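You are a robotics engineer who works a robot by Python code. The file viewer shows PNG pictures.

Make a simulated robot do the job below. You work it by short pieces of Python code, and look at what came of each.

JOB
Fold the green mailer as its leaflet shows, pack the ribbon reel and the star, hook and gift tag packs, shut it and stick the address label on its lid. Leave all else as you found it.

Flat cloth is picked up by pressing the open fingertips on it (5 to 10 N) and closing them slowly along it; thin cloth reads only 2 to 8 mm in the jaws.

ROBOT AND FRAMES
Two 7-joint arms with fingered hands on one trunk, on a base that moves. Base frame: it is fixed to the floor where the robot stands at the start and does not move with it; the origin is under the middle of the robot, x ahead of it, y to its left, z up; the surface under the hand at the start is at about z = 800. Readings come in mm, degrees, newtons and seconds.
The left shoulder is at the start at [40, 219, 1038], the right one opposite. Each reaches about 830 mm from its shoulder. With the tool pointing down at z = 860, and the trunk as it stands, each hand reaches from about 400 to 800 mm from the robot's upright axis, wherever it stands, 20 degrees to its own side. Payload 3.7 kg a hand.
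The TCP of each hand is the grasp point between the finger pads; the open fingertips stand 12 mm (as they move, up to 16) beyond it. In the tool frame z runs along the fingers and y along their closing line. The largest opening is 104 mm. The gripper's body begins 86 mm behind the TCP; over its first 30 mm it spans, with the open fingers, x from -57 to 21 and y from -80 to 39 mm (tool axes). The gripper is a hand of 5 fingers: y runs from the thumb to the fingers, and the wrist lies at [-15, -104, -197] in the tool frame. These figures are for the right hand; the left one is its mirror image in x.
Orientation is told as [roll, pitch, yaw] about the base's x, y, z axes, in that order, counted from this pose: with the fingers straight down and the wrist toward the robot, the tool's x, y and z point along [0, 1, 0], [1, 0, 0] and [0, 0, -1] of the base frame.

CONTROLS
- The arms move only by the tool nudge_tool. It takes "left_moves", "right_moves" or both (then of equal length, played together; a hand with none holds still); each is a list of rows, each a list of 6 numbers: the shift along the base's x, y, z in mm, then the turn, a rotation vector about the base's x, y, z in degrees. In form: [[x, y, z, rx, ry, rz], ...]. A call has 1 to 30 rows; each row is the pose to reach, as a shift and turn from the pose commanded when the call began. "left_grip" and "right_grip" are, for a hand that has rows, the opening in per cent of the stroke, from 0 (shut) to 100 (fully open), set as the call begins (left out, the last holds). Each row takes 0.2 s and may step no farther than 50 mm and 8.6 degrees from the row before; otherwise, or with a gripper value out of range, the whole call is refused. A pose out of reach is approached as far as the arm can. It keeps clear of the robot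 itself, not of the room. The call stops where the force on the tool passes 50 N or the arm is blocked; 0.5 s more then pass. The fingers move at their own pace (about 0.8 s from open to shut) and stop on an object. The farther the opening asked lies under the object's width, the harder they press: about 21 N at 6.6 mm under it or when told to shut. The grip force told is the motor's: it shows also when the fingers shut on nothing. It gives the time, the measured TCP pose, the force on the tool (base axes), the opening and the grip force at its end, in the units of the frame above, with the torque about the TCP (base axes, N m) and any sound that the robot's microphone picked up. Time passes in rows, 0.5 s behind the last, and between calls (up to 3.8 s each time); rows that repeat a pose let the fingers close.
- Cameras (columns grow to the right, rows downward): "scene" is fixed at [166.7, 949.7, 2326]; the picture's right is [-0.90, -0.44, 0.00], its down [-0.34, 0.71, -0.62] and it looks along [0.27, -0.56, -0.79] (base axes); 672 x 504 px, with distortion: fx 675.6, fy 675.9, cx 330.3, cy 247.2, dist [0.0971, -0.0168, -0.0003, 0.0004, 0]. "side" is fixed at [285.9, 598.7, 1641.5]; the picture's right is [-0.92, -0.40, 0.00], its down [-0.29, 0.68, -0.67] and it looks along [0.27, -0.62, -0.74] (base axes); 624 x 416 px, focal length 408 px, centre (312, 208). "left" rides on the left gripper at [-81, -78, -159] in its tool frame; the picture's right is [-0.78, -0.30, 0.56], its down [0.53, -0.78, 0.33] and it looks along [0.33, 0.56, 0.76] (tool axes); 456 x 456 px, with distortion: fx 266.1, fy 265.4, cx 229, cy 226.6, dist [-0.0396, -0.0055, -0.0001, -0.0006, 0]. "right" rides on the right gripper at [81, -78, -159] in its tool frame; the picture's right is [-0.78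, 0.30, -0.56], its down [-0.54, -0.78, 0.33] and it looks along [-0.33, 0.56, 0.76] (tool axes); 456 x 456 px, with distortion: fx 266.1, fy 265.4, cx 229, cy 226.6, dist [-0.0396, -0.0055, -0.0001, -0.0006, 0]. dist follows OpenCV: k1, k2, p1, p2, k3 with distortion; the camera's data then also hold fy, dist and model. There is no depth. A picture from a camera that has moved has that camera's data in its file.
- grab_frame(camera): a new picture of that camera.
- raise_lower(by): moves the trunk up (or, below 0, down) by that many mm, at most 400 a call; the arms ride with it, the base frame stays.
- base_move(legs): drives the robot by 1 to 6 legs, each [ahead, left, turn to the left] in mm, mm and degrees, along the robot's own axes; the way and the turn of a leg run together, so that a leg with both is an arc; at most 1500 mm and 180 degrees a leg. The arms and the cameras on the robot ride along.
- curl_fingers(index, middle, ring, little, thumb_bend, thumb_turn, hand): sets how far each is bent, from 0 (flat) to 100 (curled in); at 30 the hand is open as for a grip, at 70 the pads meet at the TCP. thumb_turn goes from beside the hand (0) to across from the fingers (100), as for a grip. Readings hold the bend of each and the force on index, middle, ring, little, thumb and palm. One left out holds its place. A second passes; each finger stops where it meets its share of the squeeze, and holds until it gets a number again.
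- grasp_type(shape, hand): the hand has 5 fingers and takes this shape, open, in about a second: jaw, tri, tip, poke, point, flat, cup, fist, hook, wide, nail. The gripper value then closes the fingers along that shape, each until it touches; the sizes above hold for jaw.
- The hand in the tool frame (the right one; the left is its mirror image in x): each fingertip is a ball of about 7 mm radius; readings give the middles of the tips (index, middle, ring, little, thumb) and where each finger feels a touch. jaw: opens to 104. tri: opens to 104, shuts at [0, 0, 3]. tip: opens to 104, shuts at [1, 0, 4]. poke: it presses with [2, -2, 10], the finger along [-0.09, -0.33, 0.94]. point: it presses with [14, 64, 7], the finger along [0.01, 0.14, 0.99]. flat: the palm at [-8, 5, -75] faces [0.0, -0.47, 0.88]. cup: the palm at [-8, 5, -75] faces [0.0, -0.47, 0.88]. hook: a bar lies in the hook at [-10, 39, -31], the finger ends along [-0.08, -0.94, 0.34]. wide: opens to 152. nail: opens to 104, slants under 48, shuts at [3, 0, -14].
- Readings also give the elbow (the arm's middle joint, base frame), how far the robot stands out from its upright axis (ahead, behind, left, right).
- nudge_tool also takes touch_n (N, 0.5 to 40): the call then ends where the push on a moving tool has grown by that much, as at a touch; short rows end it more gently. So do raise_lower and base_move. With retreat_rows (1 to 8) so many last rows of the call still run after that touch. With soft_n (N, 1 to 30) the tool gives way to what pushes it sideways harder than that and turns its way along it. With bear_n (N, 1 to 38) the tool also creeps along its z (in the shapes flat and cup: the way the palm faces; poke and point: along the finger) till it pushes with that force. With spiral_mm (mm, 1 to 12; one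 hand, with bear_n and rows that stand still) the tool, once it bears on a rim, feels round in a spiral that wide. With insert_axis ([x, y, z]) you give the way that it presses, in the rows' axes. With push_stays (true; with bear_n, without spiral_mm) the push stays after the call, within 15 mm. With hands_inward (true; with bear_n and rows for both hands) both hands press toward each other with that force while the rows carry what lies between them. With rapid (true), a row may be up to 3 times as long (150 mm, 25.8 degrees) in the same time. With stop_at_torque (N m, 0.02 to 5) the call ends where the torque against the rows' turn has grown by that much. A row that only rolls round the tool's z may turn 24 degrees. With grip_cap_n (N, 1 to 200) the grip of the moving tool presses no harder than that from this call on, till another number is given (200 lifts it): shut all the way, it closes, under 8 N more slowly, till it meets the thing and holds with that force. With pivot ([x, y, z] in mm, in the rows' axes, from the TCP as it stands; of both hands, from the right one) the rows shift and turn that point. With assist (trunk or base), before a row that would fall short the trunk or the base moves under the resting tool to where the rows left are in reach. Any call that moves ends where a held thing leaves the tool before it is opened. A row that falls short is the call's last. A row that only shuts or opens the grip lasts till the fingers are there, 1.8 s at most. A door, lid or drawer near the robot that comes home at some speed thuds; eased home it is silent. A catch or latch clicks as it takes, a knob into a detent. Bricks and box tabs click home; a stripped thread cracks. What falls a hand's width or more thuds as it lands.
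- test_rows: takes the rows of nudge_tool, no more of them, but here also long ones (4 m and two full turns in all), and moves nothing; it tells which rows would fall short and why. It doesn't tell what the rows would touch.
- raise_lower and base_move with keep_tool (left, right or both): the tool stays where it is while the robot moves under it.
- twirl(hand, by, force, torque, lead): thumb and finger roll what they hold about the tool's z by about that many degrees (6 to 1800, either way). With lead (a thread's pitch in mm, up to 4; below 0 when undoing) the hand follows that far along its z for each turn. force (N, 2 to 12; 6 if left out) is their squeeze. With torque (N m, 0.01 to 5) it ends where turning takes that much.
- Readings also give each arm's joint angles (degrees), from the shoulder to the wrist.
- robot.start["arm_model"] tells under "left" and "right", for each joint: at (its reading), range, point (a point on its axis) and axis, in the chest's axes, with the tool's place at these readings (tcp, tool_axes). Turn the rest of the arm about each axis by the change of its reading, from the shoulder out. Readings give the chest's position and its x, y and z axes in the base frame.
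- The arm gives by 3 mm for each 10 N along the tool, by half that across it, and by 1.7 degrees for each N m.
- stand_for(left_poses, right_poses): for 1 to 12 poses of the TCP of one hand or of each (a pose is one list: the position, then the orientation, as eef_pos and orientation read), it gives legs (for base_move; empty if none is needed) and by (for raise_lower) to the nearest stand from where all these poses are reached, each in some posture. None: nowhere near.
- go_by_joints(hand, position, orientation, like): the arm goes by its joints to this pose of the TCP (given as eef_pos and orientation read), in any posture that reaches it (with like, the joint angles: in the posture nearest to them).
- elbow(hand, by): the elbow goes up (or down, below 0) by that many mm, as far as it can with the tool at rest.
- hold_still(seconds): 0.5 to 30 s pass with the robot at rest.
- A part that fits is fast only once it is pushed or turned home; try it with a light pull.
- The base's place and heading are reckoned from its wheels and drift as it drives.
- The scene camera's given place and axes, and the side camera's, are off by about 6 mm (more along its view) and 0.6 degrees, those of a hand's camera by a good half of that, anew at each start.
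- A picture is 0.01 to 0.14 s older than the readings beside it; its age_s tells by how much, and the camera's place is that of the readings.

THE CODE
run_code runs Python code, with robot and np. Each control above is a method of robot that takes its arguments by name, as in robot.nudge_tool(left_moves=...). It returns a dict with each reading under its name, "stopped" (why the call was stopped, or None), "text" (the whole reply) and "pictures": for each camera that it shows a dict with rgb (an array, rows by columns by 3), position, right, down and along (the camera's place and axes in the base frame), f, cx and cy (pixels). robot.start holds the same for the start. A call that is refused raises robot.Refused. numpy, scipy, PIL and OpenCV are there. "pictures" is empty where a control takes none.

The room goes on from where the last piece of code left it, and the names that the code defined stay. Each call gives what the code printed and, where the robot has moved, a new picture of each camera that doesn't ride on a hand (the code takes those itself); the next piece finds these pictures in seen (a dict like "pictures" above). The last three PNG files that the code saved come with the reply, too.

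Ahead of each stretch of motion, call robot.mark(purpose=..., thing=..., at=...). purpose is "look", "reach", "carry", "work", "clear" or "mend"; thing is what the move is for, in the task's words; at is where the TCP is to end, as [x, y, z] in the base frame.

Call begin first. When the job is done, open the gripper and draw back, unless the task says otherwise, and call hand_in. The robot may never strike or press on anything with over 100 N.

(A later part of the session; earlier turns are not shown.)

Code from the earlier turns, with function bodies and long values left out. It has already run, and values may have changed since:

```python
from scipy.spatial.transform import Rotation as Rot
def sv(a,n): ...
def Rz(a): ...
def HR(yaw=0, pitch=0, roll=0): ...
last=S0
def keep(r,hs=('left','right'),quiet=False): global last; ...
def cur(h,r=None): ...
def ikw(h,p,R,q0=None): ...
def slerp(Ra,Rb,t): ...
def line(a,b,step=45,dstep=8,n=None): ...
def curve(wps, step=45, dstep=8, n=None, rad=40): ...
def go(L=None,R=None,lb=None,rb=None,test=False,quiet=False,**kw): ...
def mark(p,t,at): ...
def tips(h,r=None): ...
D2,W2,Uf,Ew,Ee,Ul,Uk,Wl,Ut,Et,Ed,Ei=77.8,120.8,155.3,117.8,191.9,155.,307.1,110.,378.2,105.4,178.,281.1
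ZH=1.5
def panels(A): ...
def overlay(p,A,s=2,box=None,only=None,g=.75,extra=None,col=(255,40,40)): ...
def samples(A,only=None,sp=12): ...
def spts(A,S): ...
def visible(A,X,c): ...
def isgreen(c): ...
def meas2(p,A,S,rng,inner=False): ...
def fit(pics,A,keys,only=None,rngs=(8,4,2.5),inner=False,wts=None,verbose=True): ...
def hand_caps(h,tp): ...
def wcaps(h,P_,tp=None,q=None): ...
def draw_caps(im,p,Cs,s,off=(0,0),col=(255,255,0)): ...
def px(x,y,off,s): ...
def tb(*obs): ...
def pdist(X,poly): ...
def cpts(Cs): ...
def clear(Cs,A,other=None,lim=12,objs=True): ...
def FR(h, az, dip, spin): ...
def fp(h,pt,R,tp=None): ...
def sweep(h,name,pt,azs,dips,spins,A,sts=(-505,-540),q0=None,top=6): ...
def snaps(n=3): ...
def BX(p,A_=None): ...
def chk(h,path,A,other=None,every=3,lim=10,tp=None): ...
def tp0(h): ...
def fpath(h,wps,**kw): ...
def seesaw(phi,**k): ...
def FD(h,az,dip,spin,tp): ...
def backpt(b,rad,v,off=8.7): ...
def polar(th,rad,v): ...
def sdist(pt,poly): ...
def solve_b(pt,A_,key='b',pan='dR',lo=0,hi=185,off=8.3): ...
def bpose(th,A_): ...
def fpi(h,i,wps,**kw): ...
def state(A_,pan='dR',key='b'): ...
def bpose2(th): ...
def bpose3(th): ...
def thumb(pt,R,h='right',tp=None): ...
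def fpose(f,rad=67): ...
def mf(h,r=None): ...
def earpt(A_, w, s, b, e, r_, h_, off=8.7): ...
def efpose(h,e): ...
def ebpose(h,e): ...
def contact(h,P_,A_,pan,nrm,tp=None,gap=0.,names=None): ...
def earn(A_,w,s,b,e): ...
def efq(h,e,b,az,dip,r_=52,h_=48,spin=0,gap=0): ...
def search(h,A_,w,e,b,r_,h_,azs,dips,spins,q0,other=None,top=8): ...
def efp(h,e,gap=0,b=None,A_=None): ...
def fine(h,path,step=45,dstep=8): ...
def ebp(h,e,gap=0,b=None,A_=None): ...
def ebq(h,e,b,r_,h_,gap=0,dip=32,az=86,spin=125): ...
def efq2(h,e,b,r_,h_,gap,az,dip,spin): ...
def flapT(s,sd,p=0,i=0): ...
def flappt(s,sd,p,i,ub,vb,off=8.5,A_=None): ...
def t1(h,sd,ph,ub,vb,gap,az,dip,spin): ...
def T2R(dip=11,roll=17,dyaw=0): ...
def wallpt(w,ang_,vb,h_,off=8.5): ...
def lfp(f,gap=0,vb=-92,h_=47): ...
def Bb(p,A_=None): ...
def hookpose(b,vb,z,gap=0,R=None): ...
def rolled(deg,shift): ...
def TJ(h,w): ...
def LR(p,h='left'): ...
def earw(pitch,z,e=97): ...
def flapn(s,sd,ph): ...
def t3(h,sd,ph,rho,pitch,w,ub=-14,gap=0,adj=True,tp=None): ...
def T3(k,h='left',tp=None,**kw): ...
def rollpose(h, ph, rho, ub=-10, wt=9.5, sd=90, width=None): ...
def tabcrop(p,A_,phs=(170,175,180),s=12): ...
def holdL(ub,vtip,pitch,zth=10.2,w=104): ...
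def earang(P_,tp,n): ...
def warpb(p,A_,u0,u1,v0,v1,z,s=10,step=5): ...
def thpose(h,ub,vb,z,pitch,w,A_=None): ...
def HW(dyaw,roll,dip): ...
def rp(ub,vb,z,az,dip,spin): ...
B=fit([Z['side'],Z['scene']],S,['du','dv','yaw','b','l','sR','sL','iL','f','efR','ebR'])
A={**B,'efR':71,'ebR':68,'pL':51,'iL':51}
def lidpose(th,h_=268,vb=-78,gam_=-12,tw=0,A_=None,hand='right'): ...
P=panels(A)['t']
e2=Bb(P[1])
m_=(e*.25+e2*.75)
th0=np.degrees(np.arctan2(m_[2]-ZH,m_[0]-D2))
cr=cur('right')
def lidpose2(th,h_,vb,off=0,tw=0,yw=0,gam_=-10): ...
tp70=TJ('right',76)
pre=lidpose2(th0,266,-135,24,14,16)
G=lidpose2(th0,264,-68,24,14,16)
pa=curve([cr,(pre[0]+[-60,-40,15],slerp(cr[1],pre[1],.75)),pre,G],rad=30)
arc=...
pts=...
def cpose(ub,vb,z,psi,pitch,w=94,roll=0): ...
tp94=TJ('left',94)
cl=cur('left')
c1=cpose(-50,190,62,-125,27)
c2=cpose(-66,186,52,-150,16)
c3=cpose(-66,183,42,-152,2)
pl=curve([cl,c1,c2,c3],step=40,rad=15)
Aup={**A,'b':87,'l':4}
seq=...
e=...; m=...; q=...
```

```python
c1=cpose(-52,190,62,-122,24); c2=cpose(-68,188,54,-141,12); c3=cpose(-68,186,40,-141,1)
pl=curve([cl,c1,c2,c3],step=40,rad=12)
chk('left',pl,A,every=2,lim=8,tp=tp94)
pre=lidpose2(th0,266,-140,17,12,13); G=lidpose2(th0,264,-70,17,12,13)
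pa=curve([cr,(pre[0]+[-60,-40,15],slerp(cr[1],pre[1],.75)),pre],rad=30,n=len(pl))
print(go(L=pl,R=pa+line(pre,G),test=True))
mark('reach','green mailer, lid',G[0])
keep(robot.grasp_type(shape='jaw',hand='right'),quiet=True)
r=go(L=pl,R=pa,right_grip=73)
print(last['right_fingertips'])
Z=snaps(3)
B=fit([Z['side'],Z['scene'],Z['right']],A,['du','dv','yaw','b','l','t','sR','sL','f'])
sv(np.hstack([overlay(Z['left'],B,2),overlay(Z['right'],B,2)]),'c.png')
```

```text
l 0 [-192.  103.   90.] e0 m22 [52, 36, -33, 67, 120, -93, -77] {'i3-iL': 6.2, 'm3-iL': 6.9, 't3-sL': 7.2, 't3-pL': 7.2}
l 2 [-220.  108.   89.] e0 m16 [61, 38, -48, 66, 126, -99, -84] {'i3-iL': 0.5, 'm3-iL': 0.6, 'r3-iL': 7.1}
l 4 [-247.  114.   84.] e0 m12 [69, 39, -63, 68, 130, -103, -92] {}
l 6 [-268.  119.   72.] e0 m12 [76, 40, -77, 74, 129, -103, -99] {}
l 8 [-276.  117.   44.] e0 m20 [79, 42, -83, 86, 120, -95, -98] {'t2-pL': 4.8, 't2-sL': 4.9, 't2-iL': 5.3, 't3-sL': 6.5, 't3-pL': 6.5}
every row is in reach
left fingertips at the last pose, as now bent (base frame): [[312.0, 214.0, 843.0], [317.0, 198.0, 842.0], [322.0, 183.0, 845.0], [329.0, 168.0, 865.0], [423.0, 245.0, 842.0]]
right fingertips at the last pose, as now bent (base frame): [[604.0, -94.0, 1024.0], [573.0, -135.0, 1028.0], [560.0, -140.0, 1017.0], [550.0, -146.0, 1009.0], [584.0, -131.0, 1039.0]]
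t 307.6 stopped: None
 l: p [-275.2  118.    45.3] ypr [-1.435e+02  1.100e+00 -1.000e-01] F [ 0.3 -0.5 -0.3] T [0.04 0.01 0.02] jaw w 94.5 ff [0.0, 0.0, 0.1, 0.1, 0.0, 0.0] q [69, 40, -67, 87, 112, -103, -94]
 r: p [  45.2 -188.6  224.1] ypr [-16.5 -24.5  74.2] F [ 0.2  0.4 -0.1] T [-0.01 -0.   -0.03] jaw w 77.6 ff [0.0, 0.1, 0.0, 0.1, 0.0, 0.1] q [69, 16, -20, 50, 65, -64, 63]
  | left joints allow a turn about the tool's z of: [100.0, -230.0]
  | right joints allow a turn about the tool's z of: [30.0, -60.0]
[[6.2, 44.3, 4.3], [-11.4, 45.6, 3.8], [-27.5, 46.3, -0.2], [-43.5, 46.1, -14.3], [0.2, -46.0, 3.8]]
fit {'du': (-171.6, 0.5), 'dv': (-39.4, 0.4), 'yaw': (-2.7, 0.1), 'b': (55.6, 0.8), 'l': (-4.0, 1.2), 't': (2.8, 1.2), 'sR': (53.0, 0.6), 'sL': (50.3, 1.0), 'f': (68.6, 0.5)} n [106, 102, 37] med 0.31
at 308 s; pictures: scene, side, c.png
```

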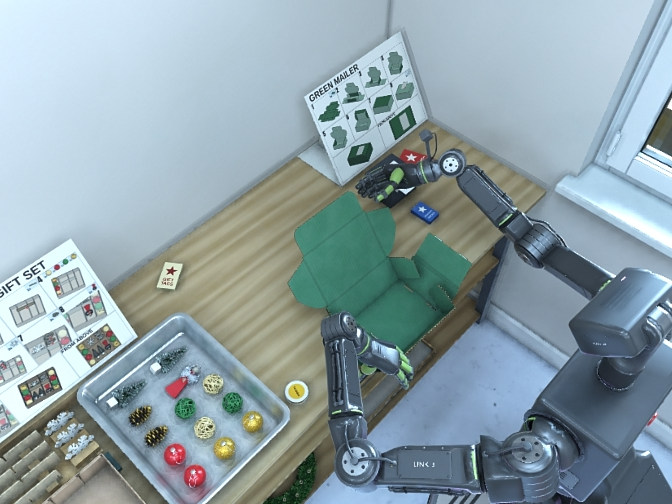

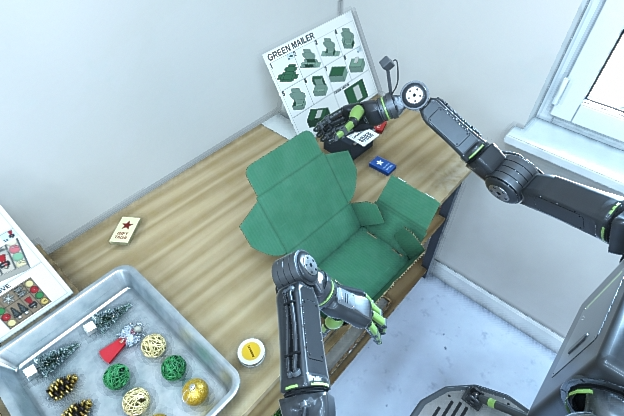

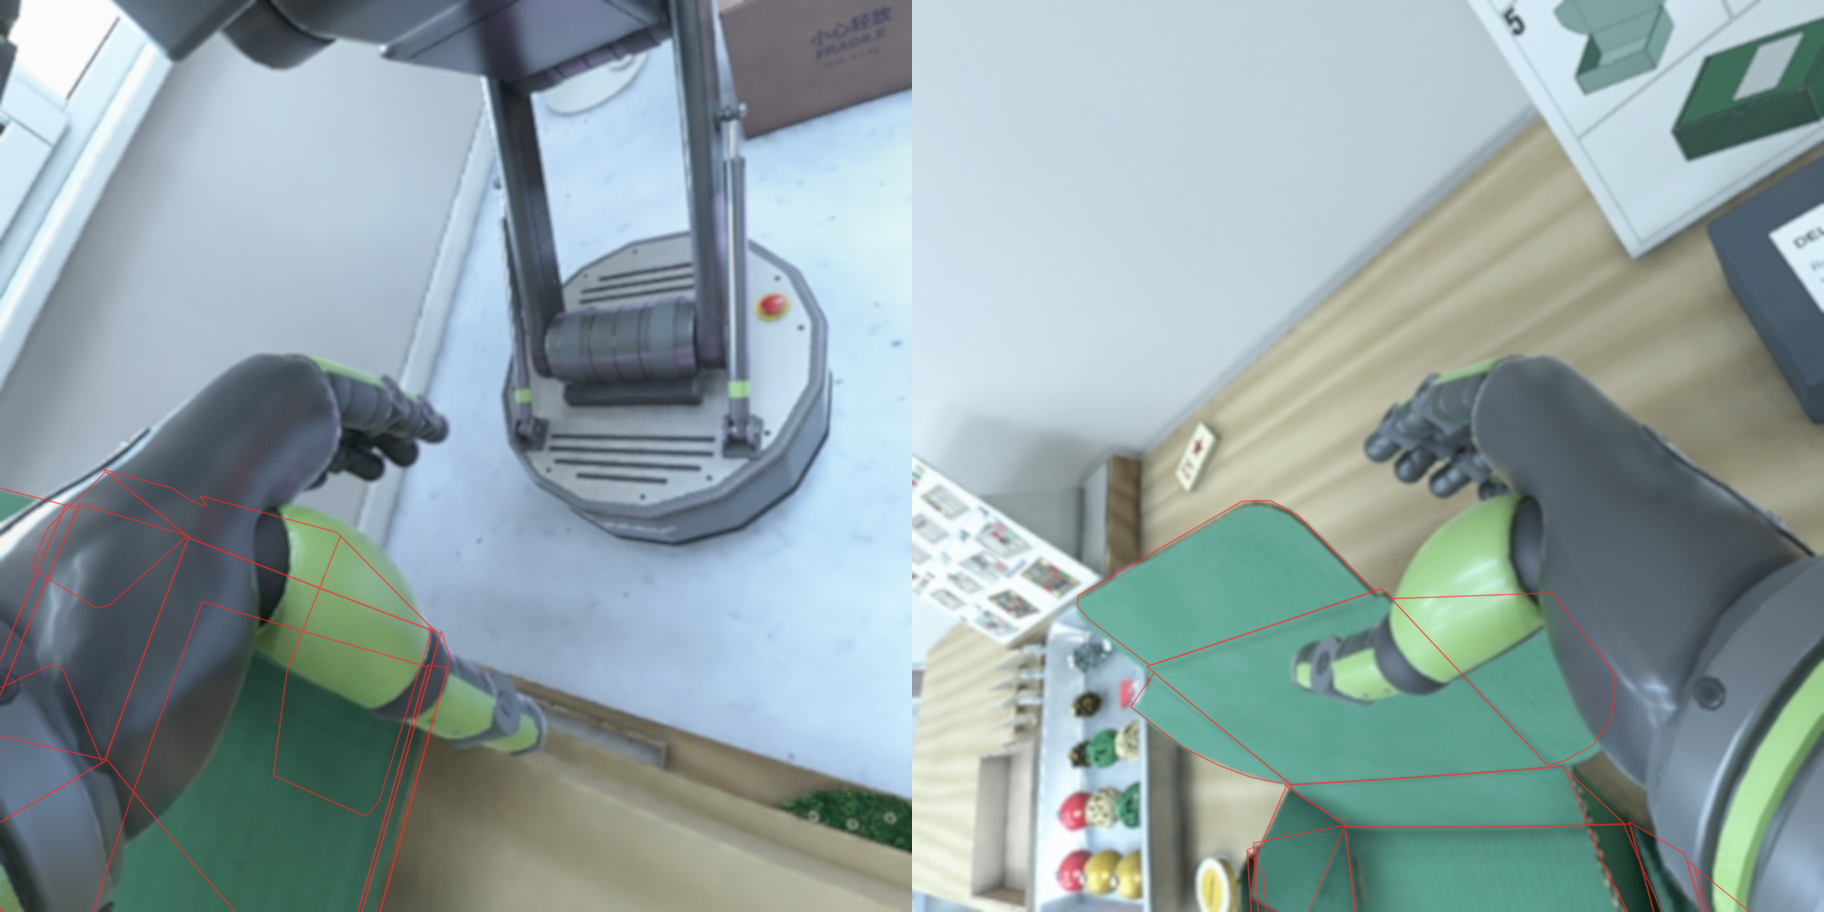

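```python
A={**B,'efR':71,'ebR':68}
P=panels(A)['t']; e=Bb(P[0]);e2=Bb(P[1]); m_=(e*.25+e2*.75); th0=np.degrees(np.arctan2(m_[2]-ZH,m_[0]-D2)); print('lid angle',th0)
G=lidpose2(th0,264,-68,16,11,12)
r=go(R=line(cur('right'),G,n=2),quiet=True)
mark('work','green mailer: bring the back wall upright',lidpose2(88,262,-76)[0])
arc=[lidpose2(t,h_,vb,0,tw,yw) for t,h_,vb,tw,yw in [(57,264,-71,7,9),(58,264,-74,5,6),(59,264,-76,4,3),(61,264,-76,3,1),(65,264,-76,3,0),(71,264,-76,3,0),(77,263.5,-76,3,0),(83,262.5,-76,3,0),(88,261.5,-76,3,0),(89,261,-76,3,0),(89,261,-76,3,0)]]
r=go(R=arc,right_grip=0)
print(last['right_fingertips'],last.get('right_touch'),last.get('left_touch'))
Z=snaps(3)
B=fit([Z['side'],Z['scene']],{**A,'b':85,'l':5,'t':2,'ebR':82,'ebL':82},['du','dv','yaw','b','l','t','sR','sL','f'])
sv(np.hstack([overlay(Z['side'],B,4,(245,120,455,350)),overlay(Z['scene'],B,4,(285,180,495,410))]),'a.png')
sv(np.hstack([overlay(Z['left'],B,2),overlay(Z['right'],B,2)]),'c.png')
```

```text
lid angle 53.18043069115692
t 311.3 stopped: None
 l: p [-275.1  117.8   45.4] ypr [-1.436e+02  1.000e+00  1.000e-01] F [-0.9 -0.5 -0.1] T [ 0.03 -0.01  0.01] jaw w 94.5 ff [0.0, 0.0, 0.0, 0.1, 0.0, 0.1] q [69, 40, -67, 87, 112, -103, -94]
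 r: p [ -92.7 -120.6  261.8] ypr [-2.6  1.7 80.2] F [ 0.7 -0.5  0.5] T [-0.01 -0.01  0.01] jaw w 1.3 ff [0.2, 0.0, 0.0, 0.0, 0.1, 0.1] q [45, 19, -14, 94, 69, -57, 56]
  | right joints allow a turn about the tool's z of: [120.0, -110.0]
[[6.1, 6.9, 4.8], [-11.0, 6.3, 3.8], [-26.8, 7.8, 1.2], [-43.2, 7.6, -11.8], [-0.4, -13.3, 4.2]] None None
fit {'du': (-174.8, 1.2), 'dv': (-50.9, 0.7), 'yaw': (-6.5, 0.2), 'b': (84.1, 1.3), 'l': (2.4, 1.8), 't': (-2.8, 1.6), 'sR': (54.0, 1.0), 'sL': (34.6, 1.0), 'f': (69.3, 9.0)} n [54, 66] med 0.79
at 311 s; pictures: scene, side, a.png, c.png
```

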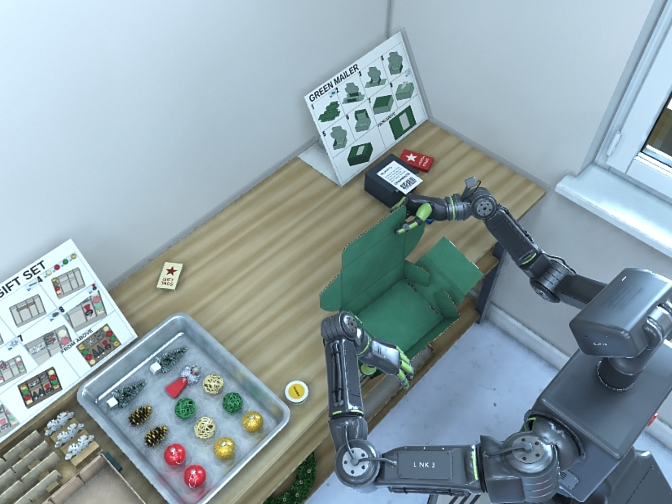

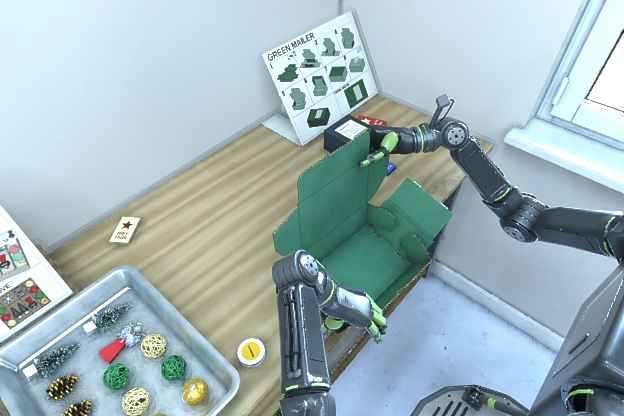

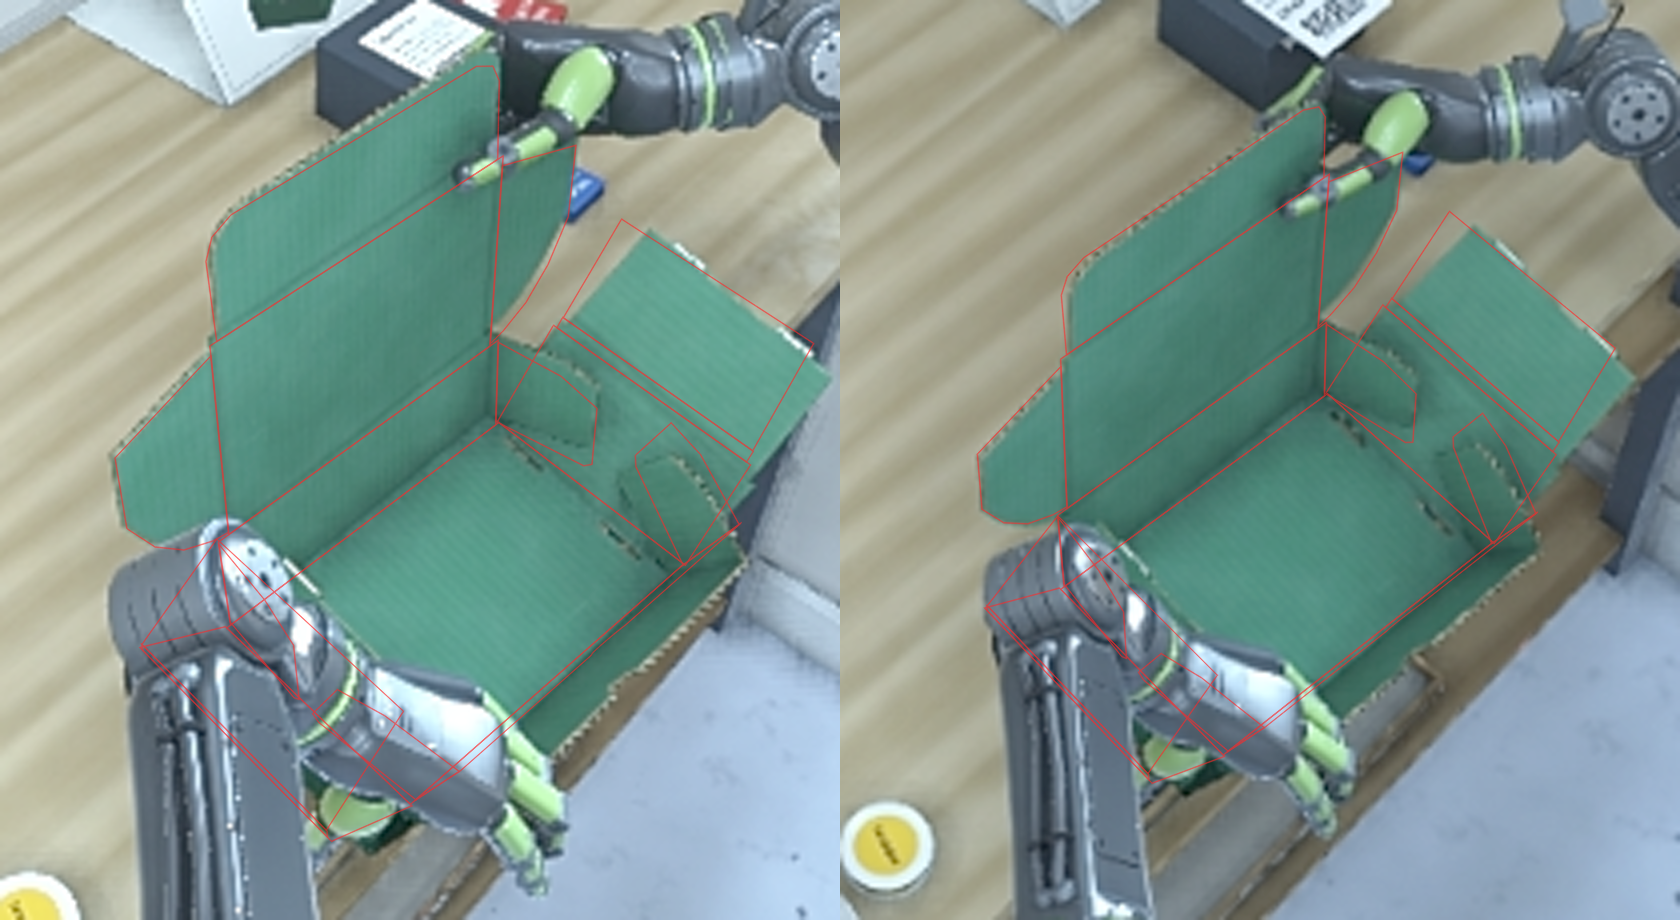

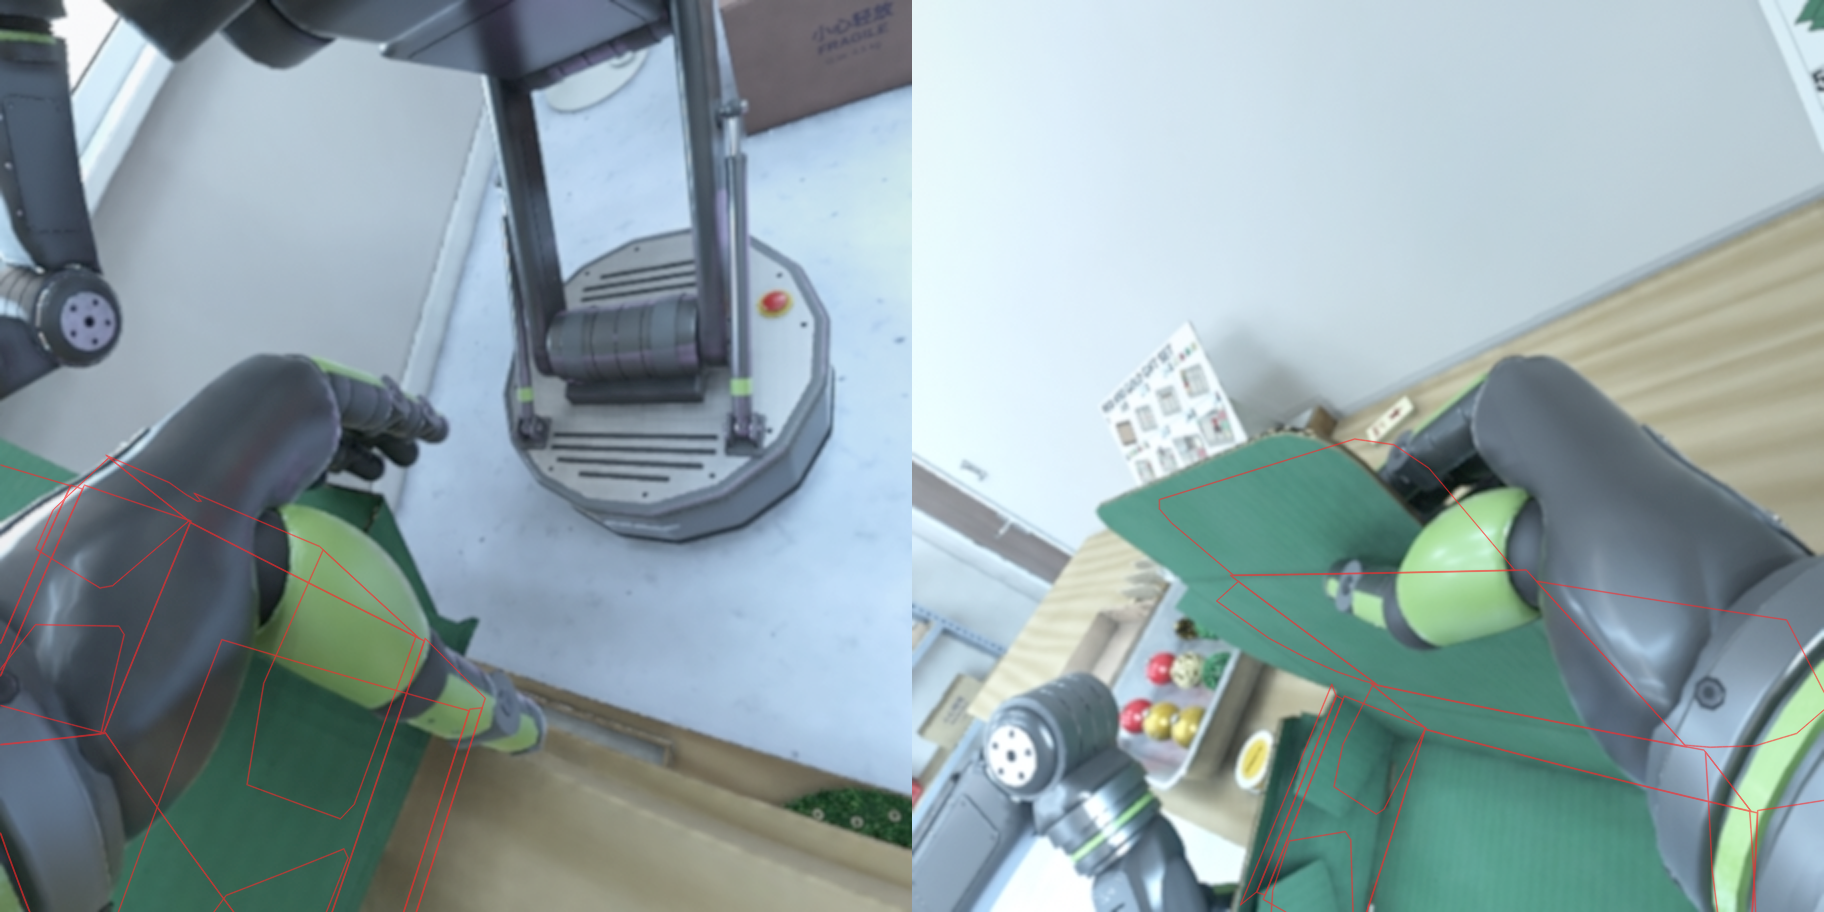

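```python
r=keep(robot.hold_still(seconds=0.5))
print(last['right_fingertips'],last.get('right_touch'),last.get('left_touch'),last['right_gripper_force'])
Z=snaps(3)
best=[]
for tv in (-8,-14,-20):
    S={**A,'yaw':-6,'tv':tv,'du':-178,'dv':-48,'dz':np.tan(np.radians(-tv))*31,'b':88+tv,'l':2,'t':0,'ebR':75,'ebL':75}
    B=fit([Z['side'],Z['scene']],S,['du','dv','dz','tv','yaw','b','l','sR','f'],rngs=(12,8,4,2.5)); best.append(B)
B=best[1]
sv(np.hstack([overlay(Z['side'],B,4,(245,120,455,350)),overlay(Z['scene'],B,4,(285,180,495,410))]),'a.png')
sv(np.hstack([overlay(Z['left'],B,2),overlay(Z['right'],B,2)]),'c.png')
```

```text
t 311.8 stopped: None
 l: p [-275.1  117.9   45.4] ypr [-1.435e+02  1.000e+00  1.000e-01] F [ 0.3 -1.  -0.2] T [0.01 0.   0.  ] jaw w 94.5 ff [0.0, 0.0, 0.0, 0.0, 0.0, 0.0] q [69, 40, -67, 87, 112, -103, -94]
 r: p [ -92.8 -120.2  261.3] ypr [-2.6  2.1 79.9] F [-0.5 -0.3  0.3] T [-0.04 -0.04 -0.03] jaw w 0.0 ff [6.8, 1.6, 1.8, 0.0, 10.2, 0.1] q [46, 19, -14, 94, 69, -57, 56]
[[6.2, 4.4, 3.9], [-10.5, 3.0, 3.3], [-28.3, 1.3, 0.2], [-43.2, 2.7, -11.5], [0.5, -10.0, 3.4]] [[7.2, -1.3, 4.3], [-10.1, -1.5, 3.6], [-27.4, -2.9, 1.0], None, [-0.2, -4.5, 3.4]] None 20.9
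fit {'du': (-173.5, 1.3), 'dv': (-40.6, 1.2), 'dz': (8.0, 1.9), 'tv': (-13.2, 0.6), 'yaw': (-5.5, 0.2), 'b': (77.9, 0.7), 'l': (-3.7, 1.0), 'sR': (51.4, 0.9), 'f': (66.5, 0.8)} n [72, 80] med 0.25
fit {'du': (-173.5, 1.3), 'dv': (-40.7, 1.2), 'dz': (8.1, 2.0), 'tv': (-13.1, 0.6), 'yaw': (-5.5, 0.2), 'b': (77.8, 0.7), 'l': (-3.4, 1.0), 'sR': (51.4, 0.8), 'f': (66.5, 0.8)} n [72, 81] med 0.26
fit {'du': (-173.3, 1.4), 'dv': (-40.8, 1.2), 'dz': (7.8, 2.0), 'tv': (-13.2, 0.6), 'yaw': (-5.5, 0.2), 'b': (77.8, 0.7), 'l': (-3.6, 1.0), 'sR': (51.3, 0.8), 'f': (66.5, 0.8)} n [73, 82] med 0.27
at 312 s; pictures: scene, side, a.png, c.png
```

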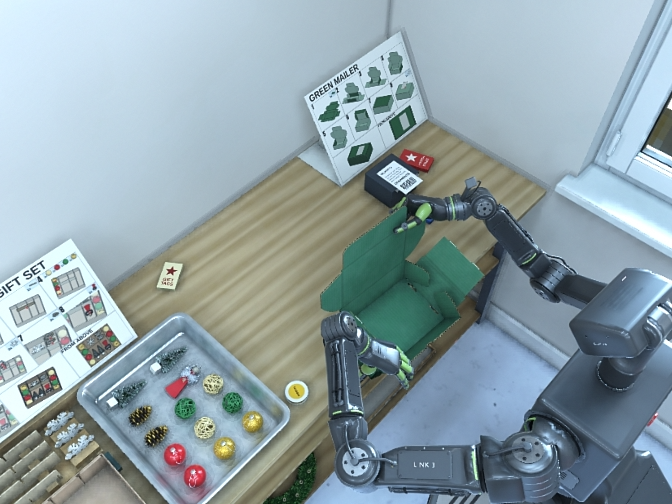

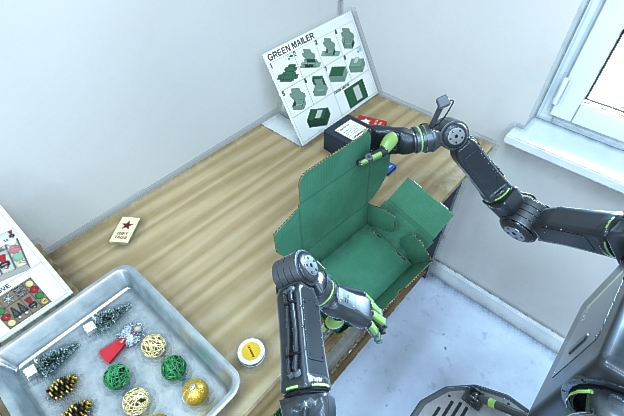

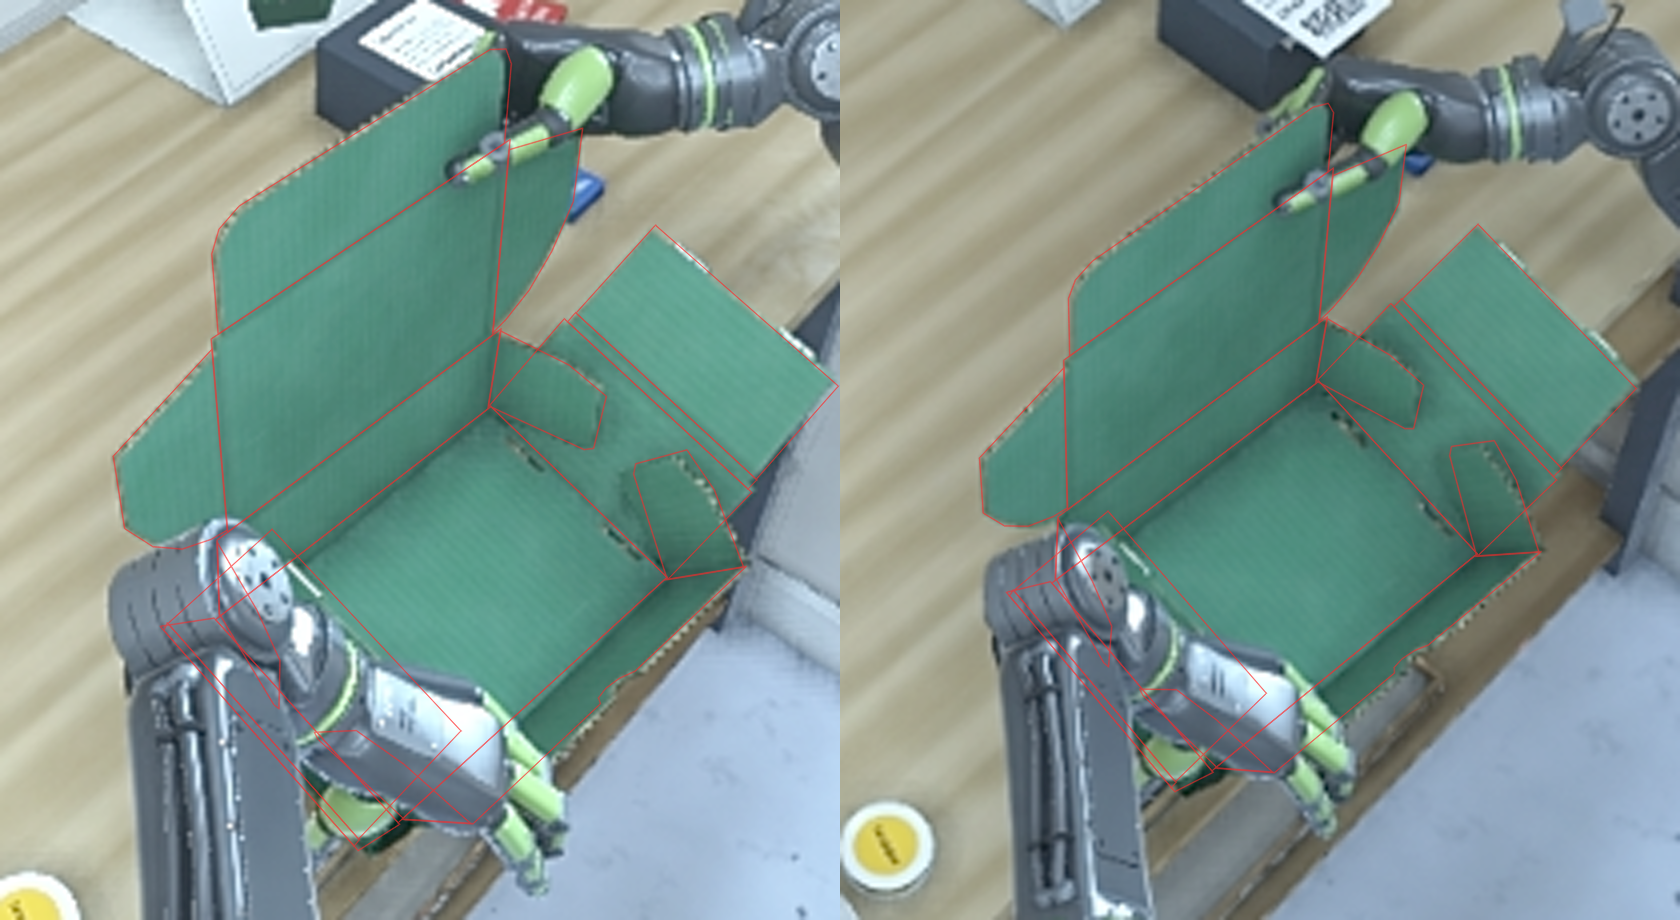

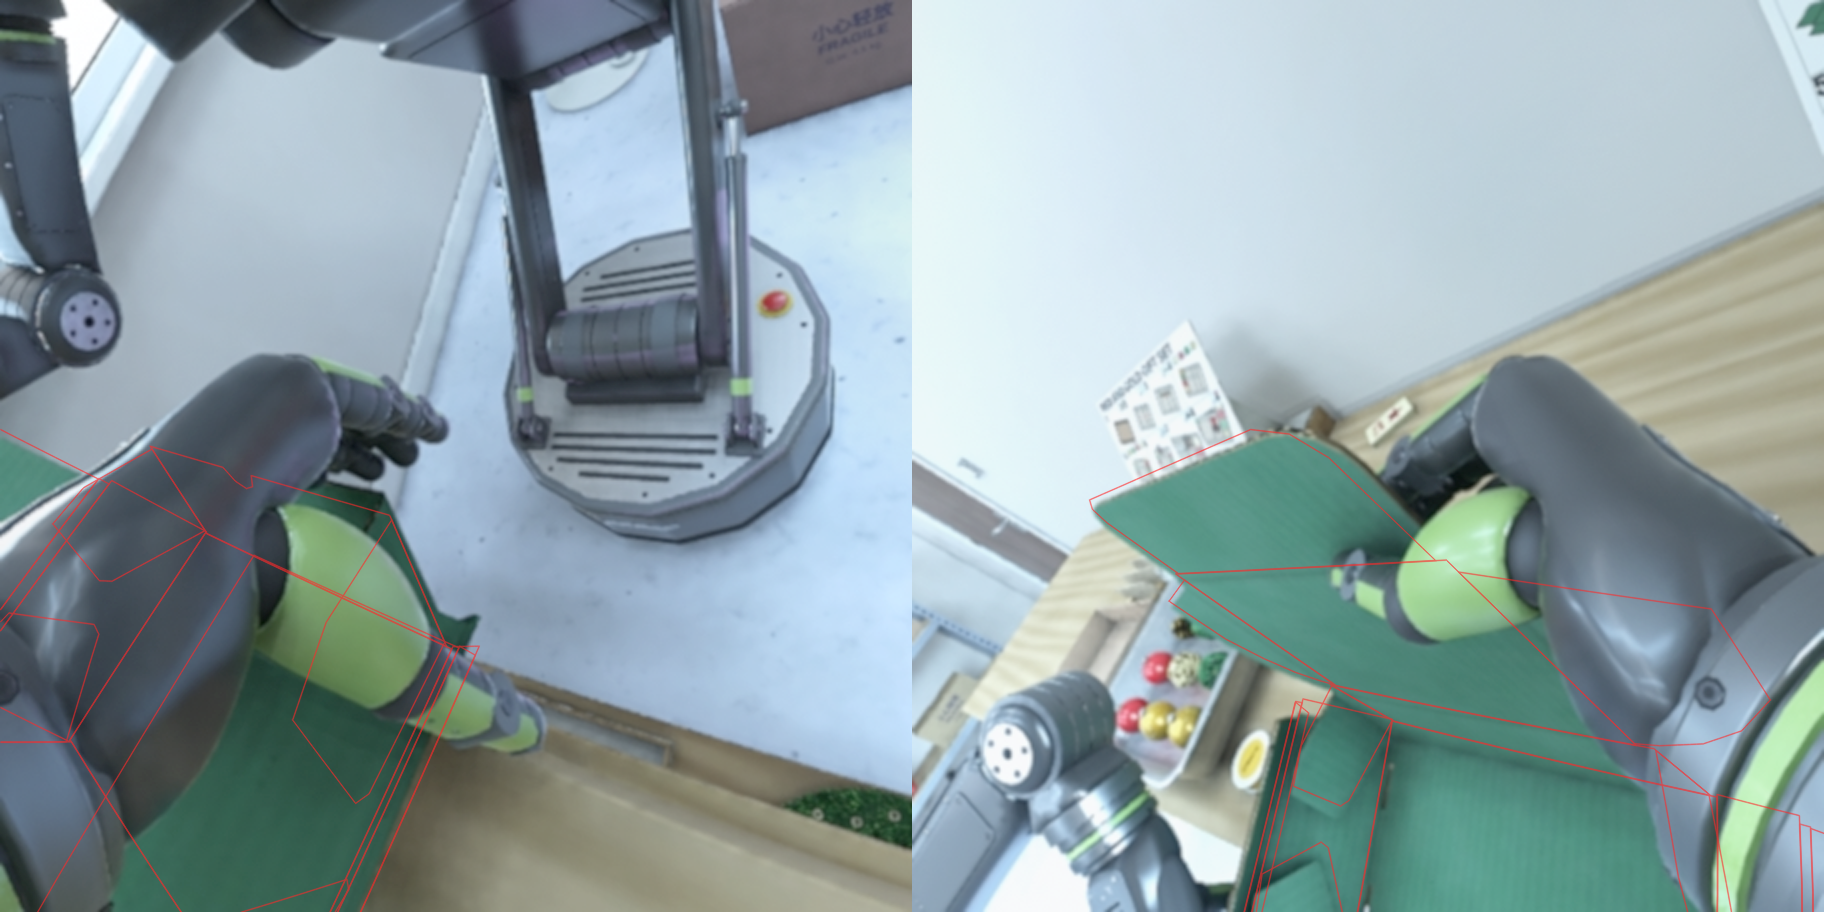

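```python
c0=cur('right')
mark('mend','green mailer: lay it flat and hold it down',c0[0]+[5,0,-30])
r=go(R=[(c0[0]+[5*t,0,-33*t],c0[1]) for t in np.arange(1,8)/7],touch_n=6)
Z=snaps(3)
S={**B,'tv':0,'dz':0,'b':87,'l':2,'ebR':84,'ebL':84,'du':-173}
B=fit([Z['side'],Z['scene']],S,['du','dv','dz','tv','yaw','b','l','sR','f'],rngs=(8,4,2.5))
sv(np.hstack([overlay(Z['side'],B,4,(245,120,455,350)),overlay(Z['scene'],B,4,(285,180,495,410))]),'a.png')
sv(np.hstack([overlay(Z['left'],B,2),overlay(Z['right'],B,2)]),'c.png')
print(last['right_fingertips'],last.get('right_touch'),last.get('left_touch'))
```

```text
t 313.8 stopped: stopped in row 7 (right hand): the force on the tool changed by as much as was asked; the commanded pose now lies on the row's line, as far along as the tool got
 l: p [-277.8  116.4   49.6] ypr [-144.     1.9    0.8] F [-1.8  1.1  2.3] T [-0.2   0.03 -0.07] jaw w 94.5 ff [0.1, 0.0, 1.2, 2.9, 0.0, 0.0] q [69, 40, -66, 87, 113, -103, -94]
 r: p [ -88.4 -118.   237.9] ypr [-2.7  2.4 80.1] F [1.  0.7 2.2] T [ 0.03  0.02 -0.06] jaw w 0.0 ff [14.7, 4.4, 1.7, 0.0, 20.1, 0.0] q [43, 18, -14, 92, 70, -55, 52]
  | right joints allow a turn about the tool's z of: [130.0, -100.0]
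  | stopped in row 7 (right hand): the force on the tool changed by as much as was asked; the commanded pose now lies on the row's line, as far along as the tool got
fit {'du': (-181.1, 1.6), 'dv': (-36.1, 1.1), 'dz': (1.4, 1.7), 'tv': (0.4, 0.6), 'yaw': (-7.0, 0.2), 'b': (88.1, 1.1), 'l': (-2.9, 1.5), 'sR': (45.1, 1.1), 'f': (78.5, 1.5)} n [66, 68] med 0.28
[[6.7, 3.2, 4.1], [-12.0, 2.0, 3.8], [-26.8, -0.5, 0.0], [-43.2, 2.7, -11.5], [1.2, -8.9, 3.1]] [[6.8, -0.8, 3.8], [-11.4, -2.8, 3.2], [-26.7, -4.8, 0.3], None, [0.5, -5.8, 3.5]] [None, None, [32.0, 55.2, -13.9], [41.7, 60.2, -15.0], None]
at 314 s; pictures: scene, side, a.png, c.png
```

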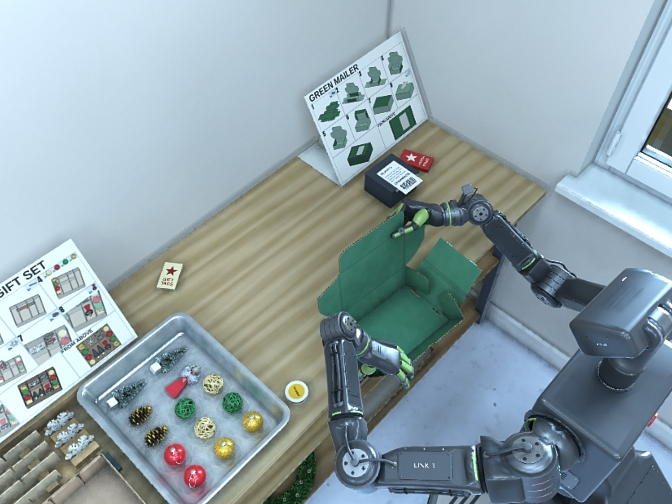

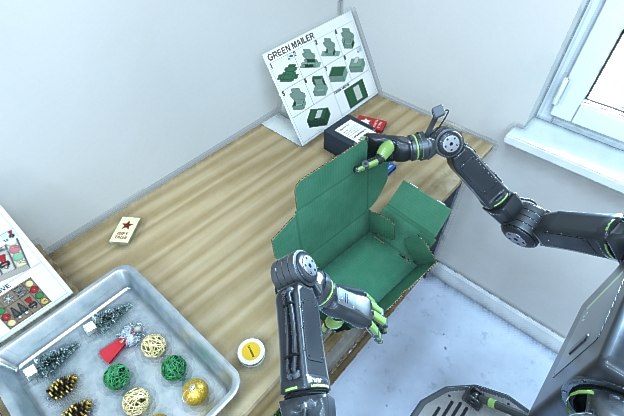

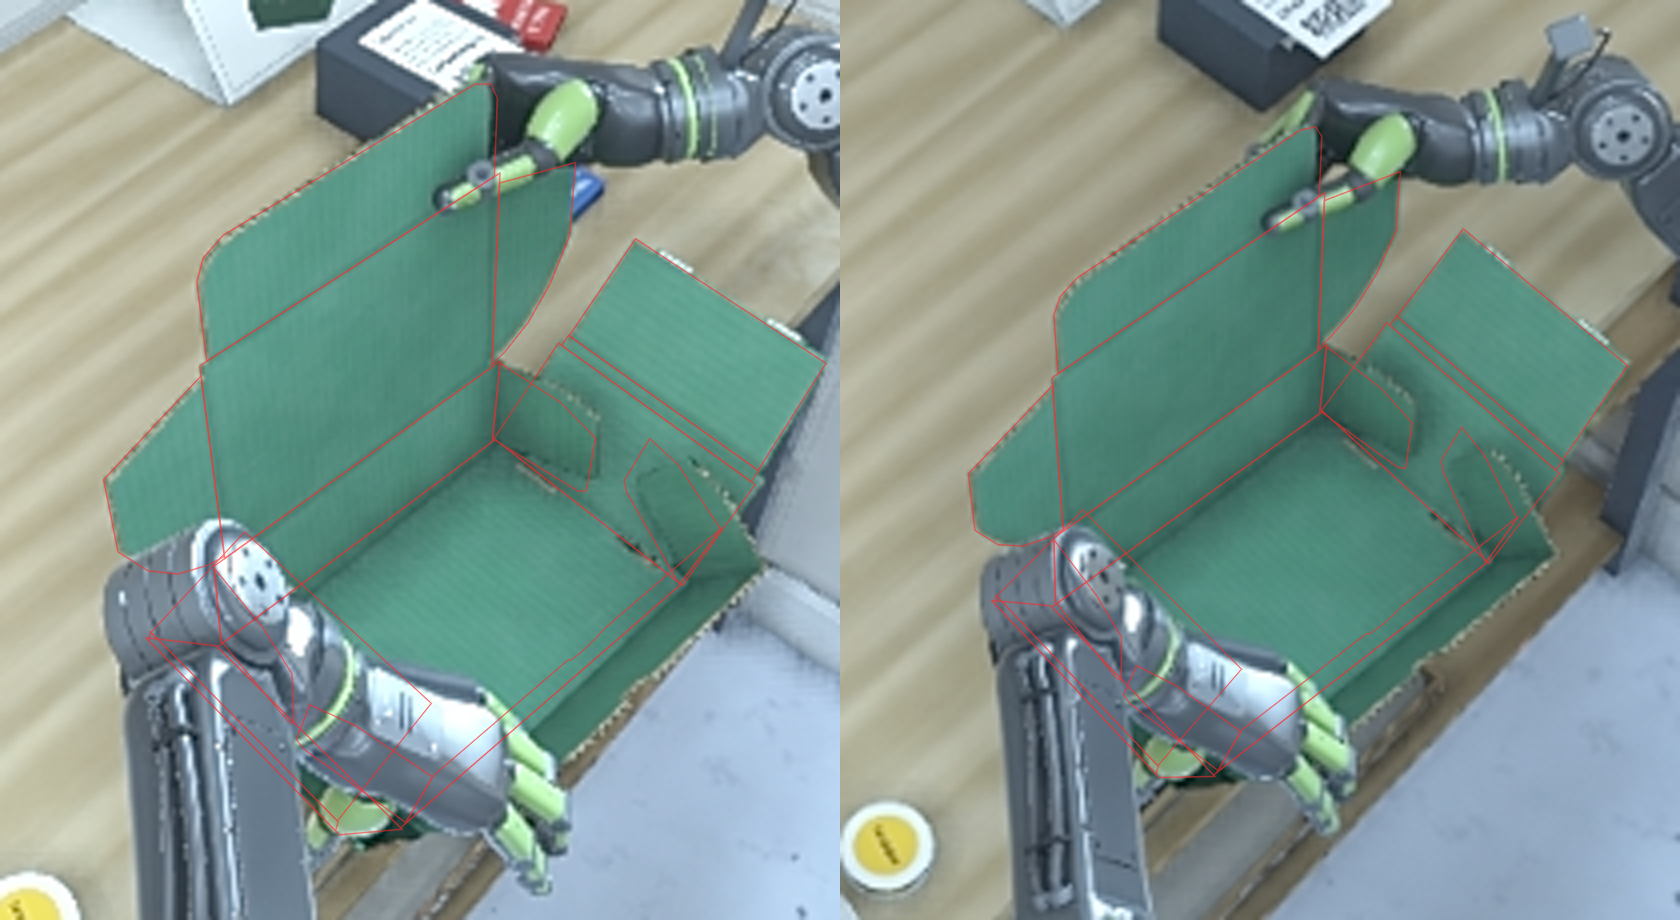

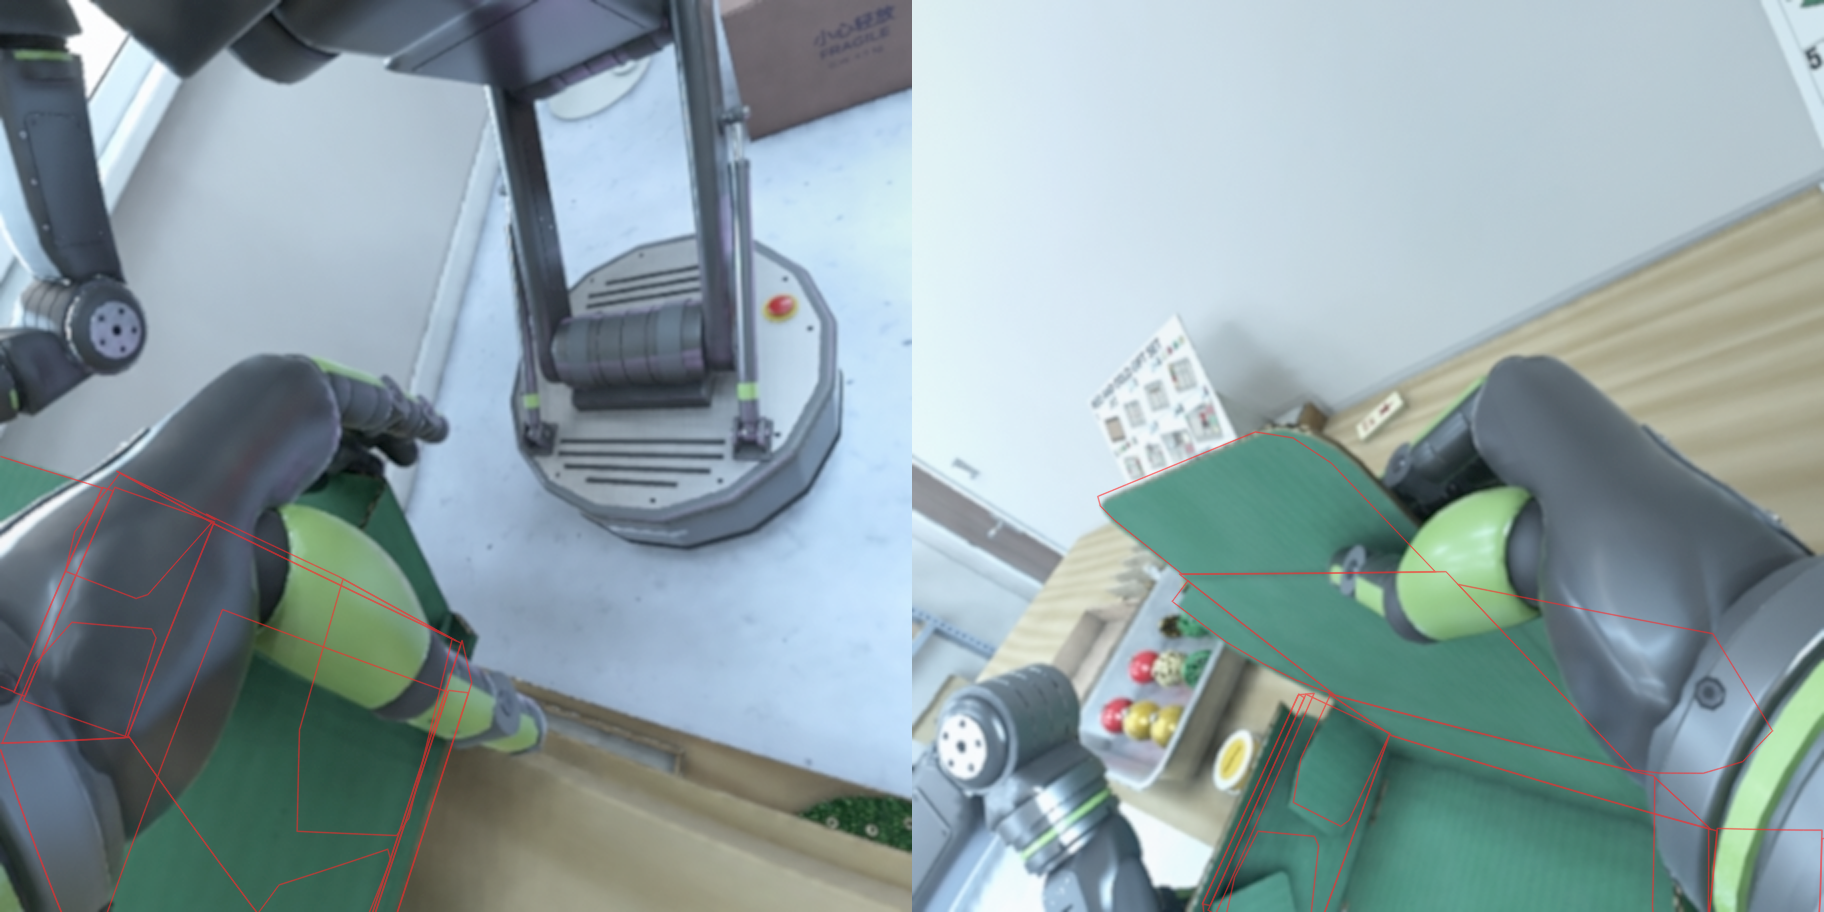

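```python
S={**B,'tv':0,'dz':0,'f':50,'ebR':78,'efR':68}
B=fit([Z['side'],Z['scene']],S,['du','dv','yaw','b','l','sR','f','efR','ebR'],rngs=(8,4,2.5))
B2=fit([Z['side'],Z['scene']],B,['du','dv','dz','tv','tu','yaw','b','l','sR','f'],rngs=(4,2.5))
sv(np.hstack([overlay(Z['side'],B,4,(245,120,455,350)),overlay(Z['scene'],B,4,(285,180,495,410))]),'a.png')
A={**B}
print(np.array([Bb(t) for t in tips('left')]).round(1)); print(Bb(cur('right')[0]))
print(clear(wcaps('left',cur('left')),A,lim=8))
```

```text
fit {'du': (-181.0, 1.1), 'dv': (-36.8, 0.4), 'yaw': (-6.8, 0.2), 'b': (87.6, 1.0), 'l': (-2.9, 1.2), 'sR': (45.1, 1.0), 'f': (53.9, 0.9), 'efR': (68.0, 9.0), 'ebR': (64.2, 4.6)} n [72, 78] med 0.26
fit {'du': (-182.5, 1.8), 'dv': (-35.4, 1.9), 'dz': (2.1, 2.5), 'tv': (-0.6, 0.8), 'tu': (-0.1, 0.2), 'yaw': (-6.7, 0.2), 'b': (87.5, 1.0), 'l': (-3.6, 1.4), 'sR': (45.8, 1.2), 'f': (55.2, 1.1)} n [76, 79] med 0.34
[[-160.1  106.6   48.3]
 [-148.2   94.3   48.1]
 [-137.1   82.5   51.7]
 [-123.9   73.6   70.6]
 [ -72.7  179.3   46.1]]
[101.59828809 -69.63375686 237.9       ]
{'l3-f': -1.8, 't2-pL': 0.4, 't2-iL': 0.4, 't3-sL': 0.9, 't3-pL': 0.9, 't3-iL': 2.2, 't2-sL': 2.9}
at 314 s; pictures: a.png
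```

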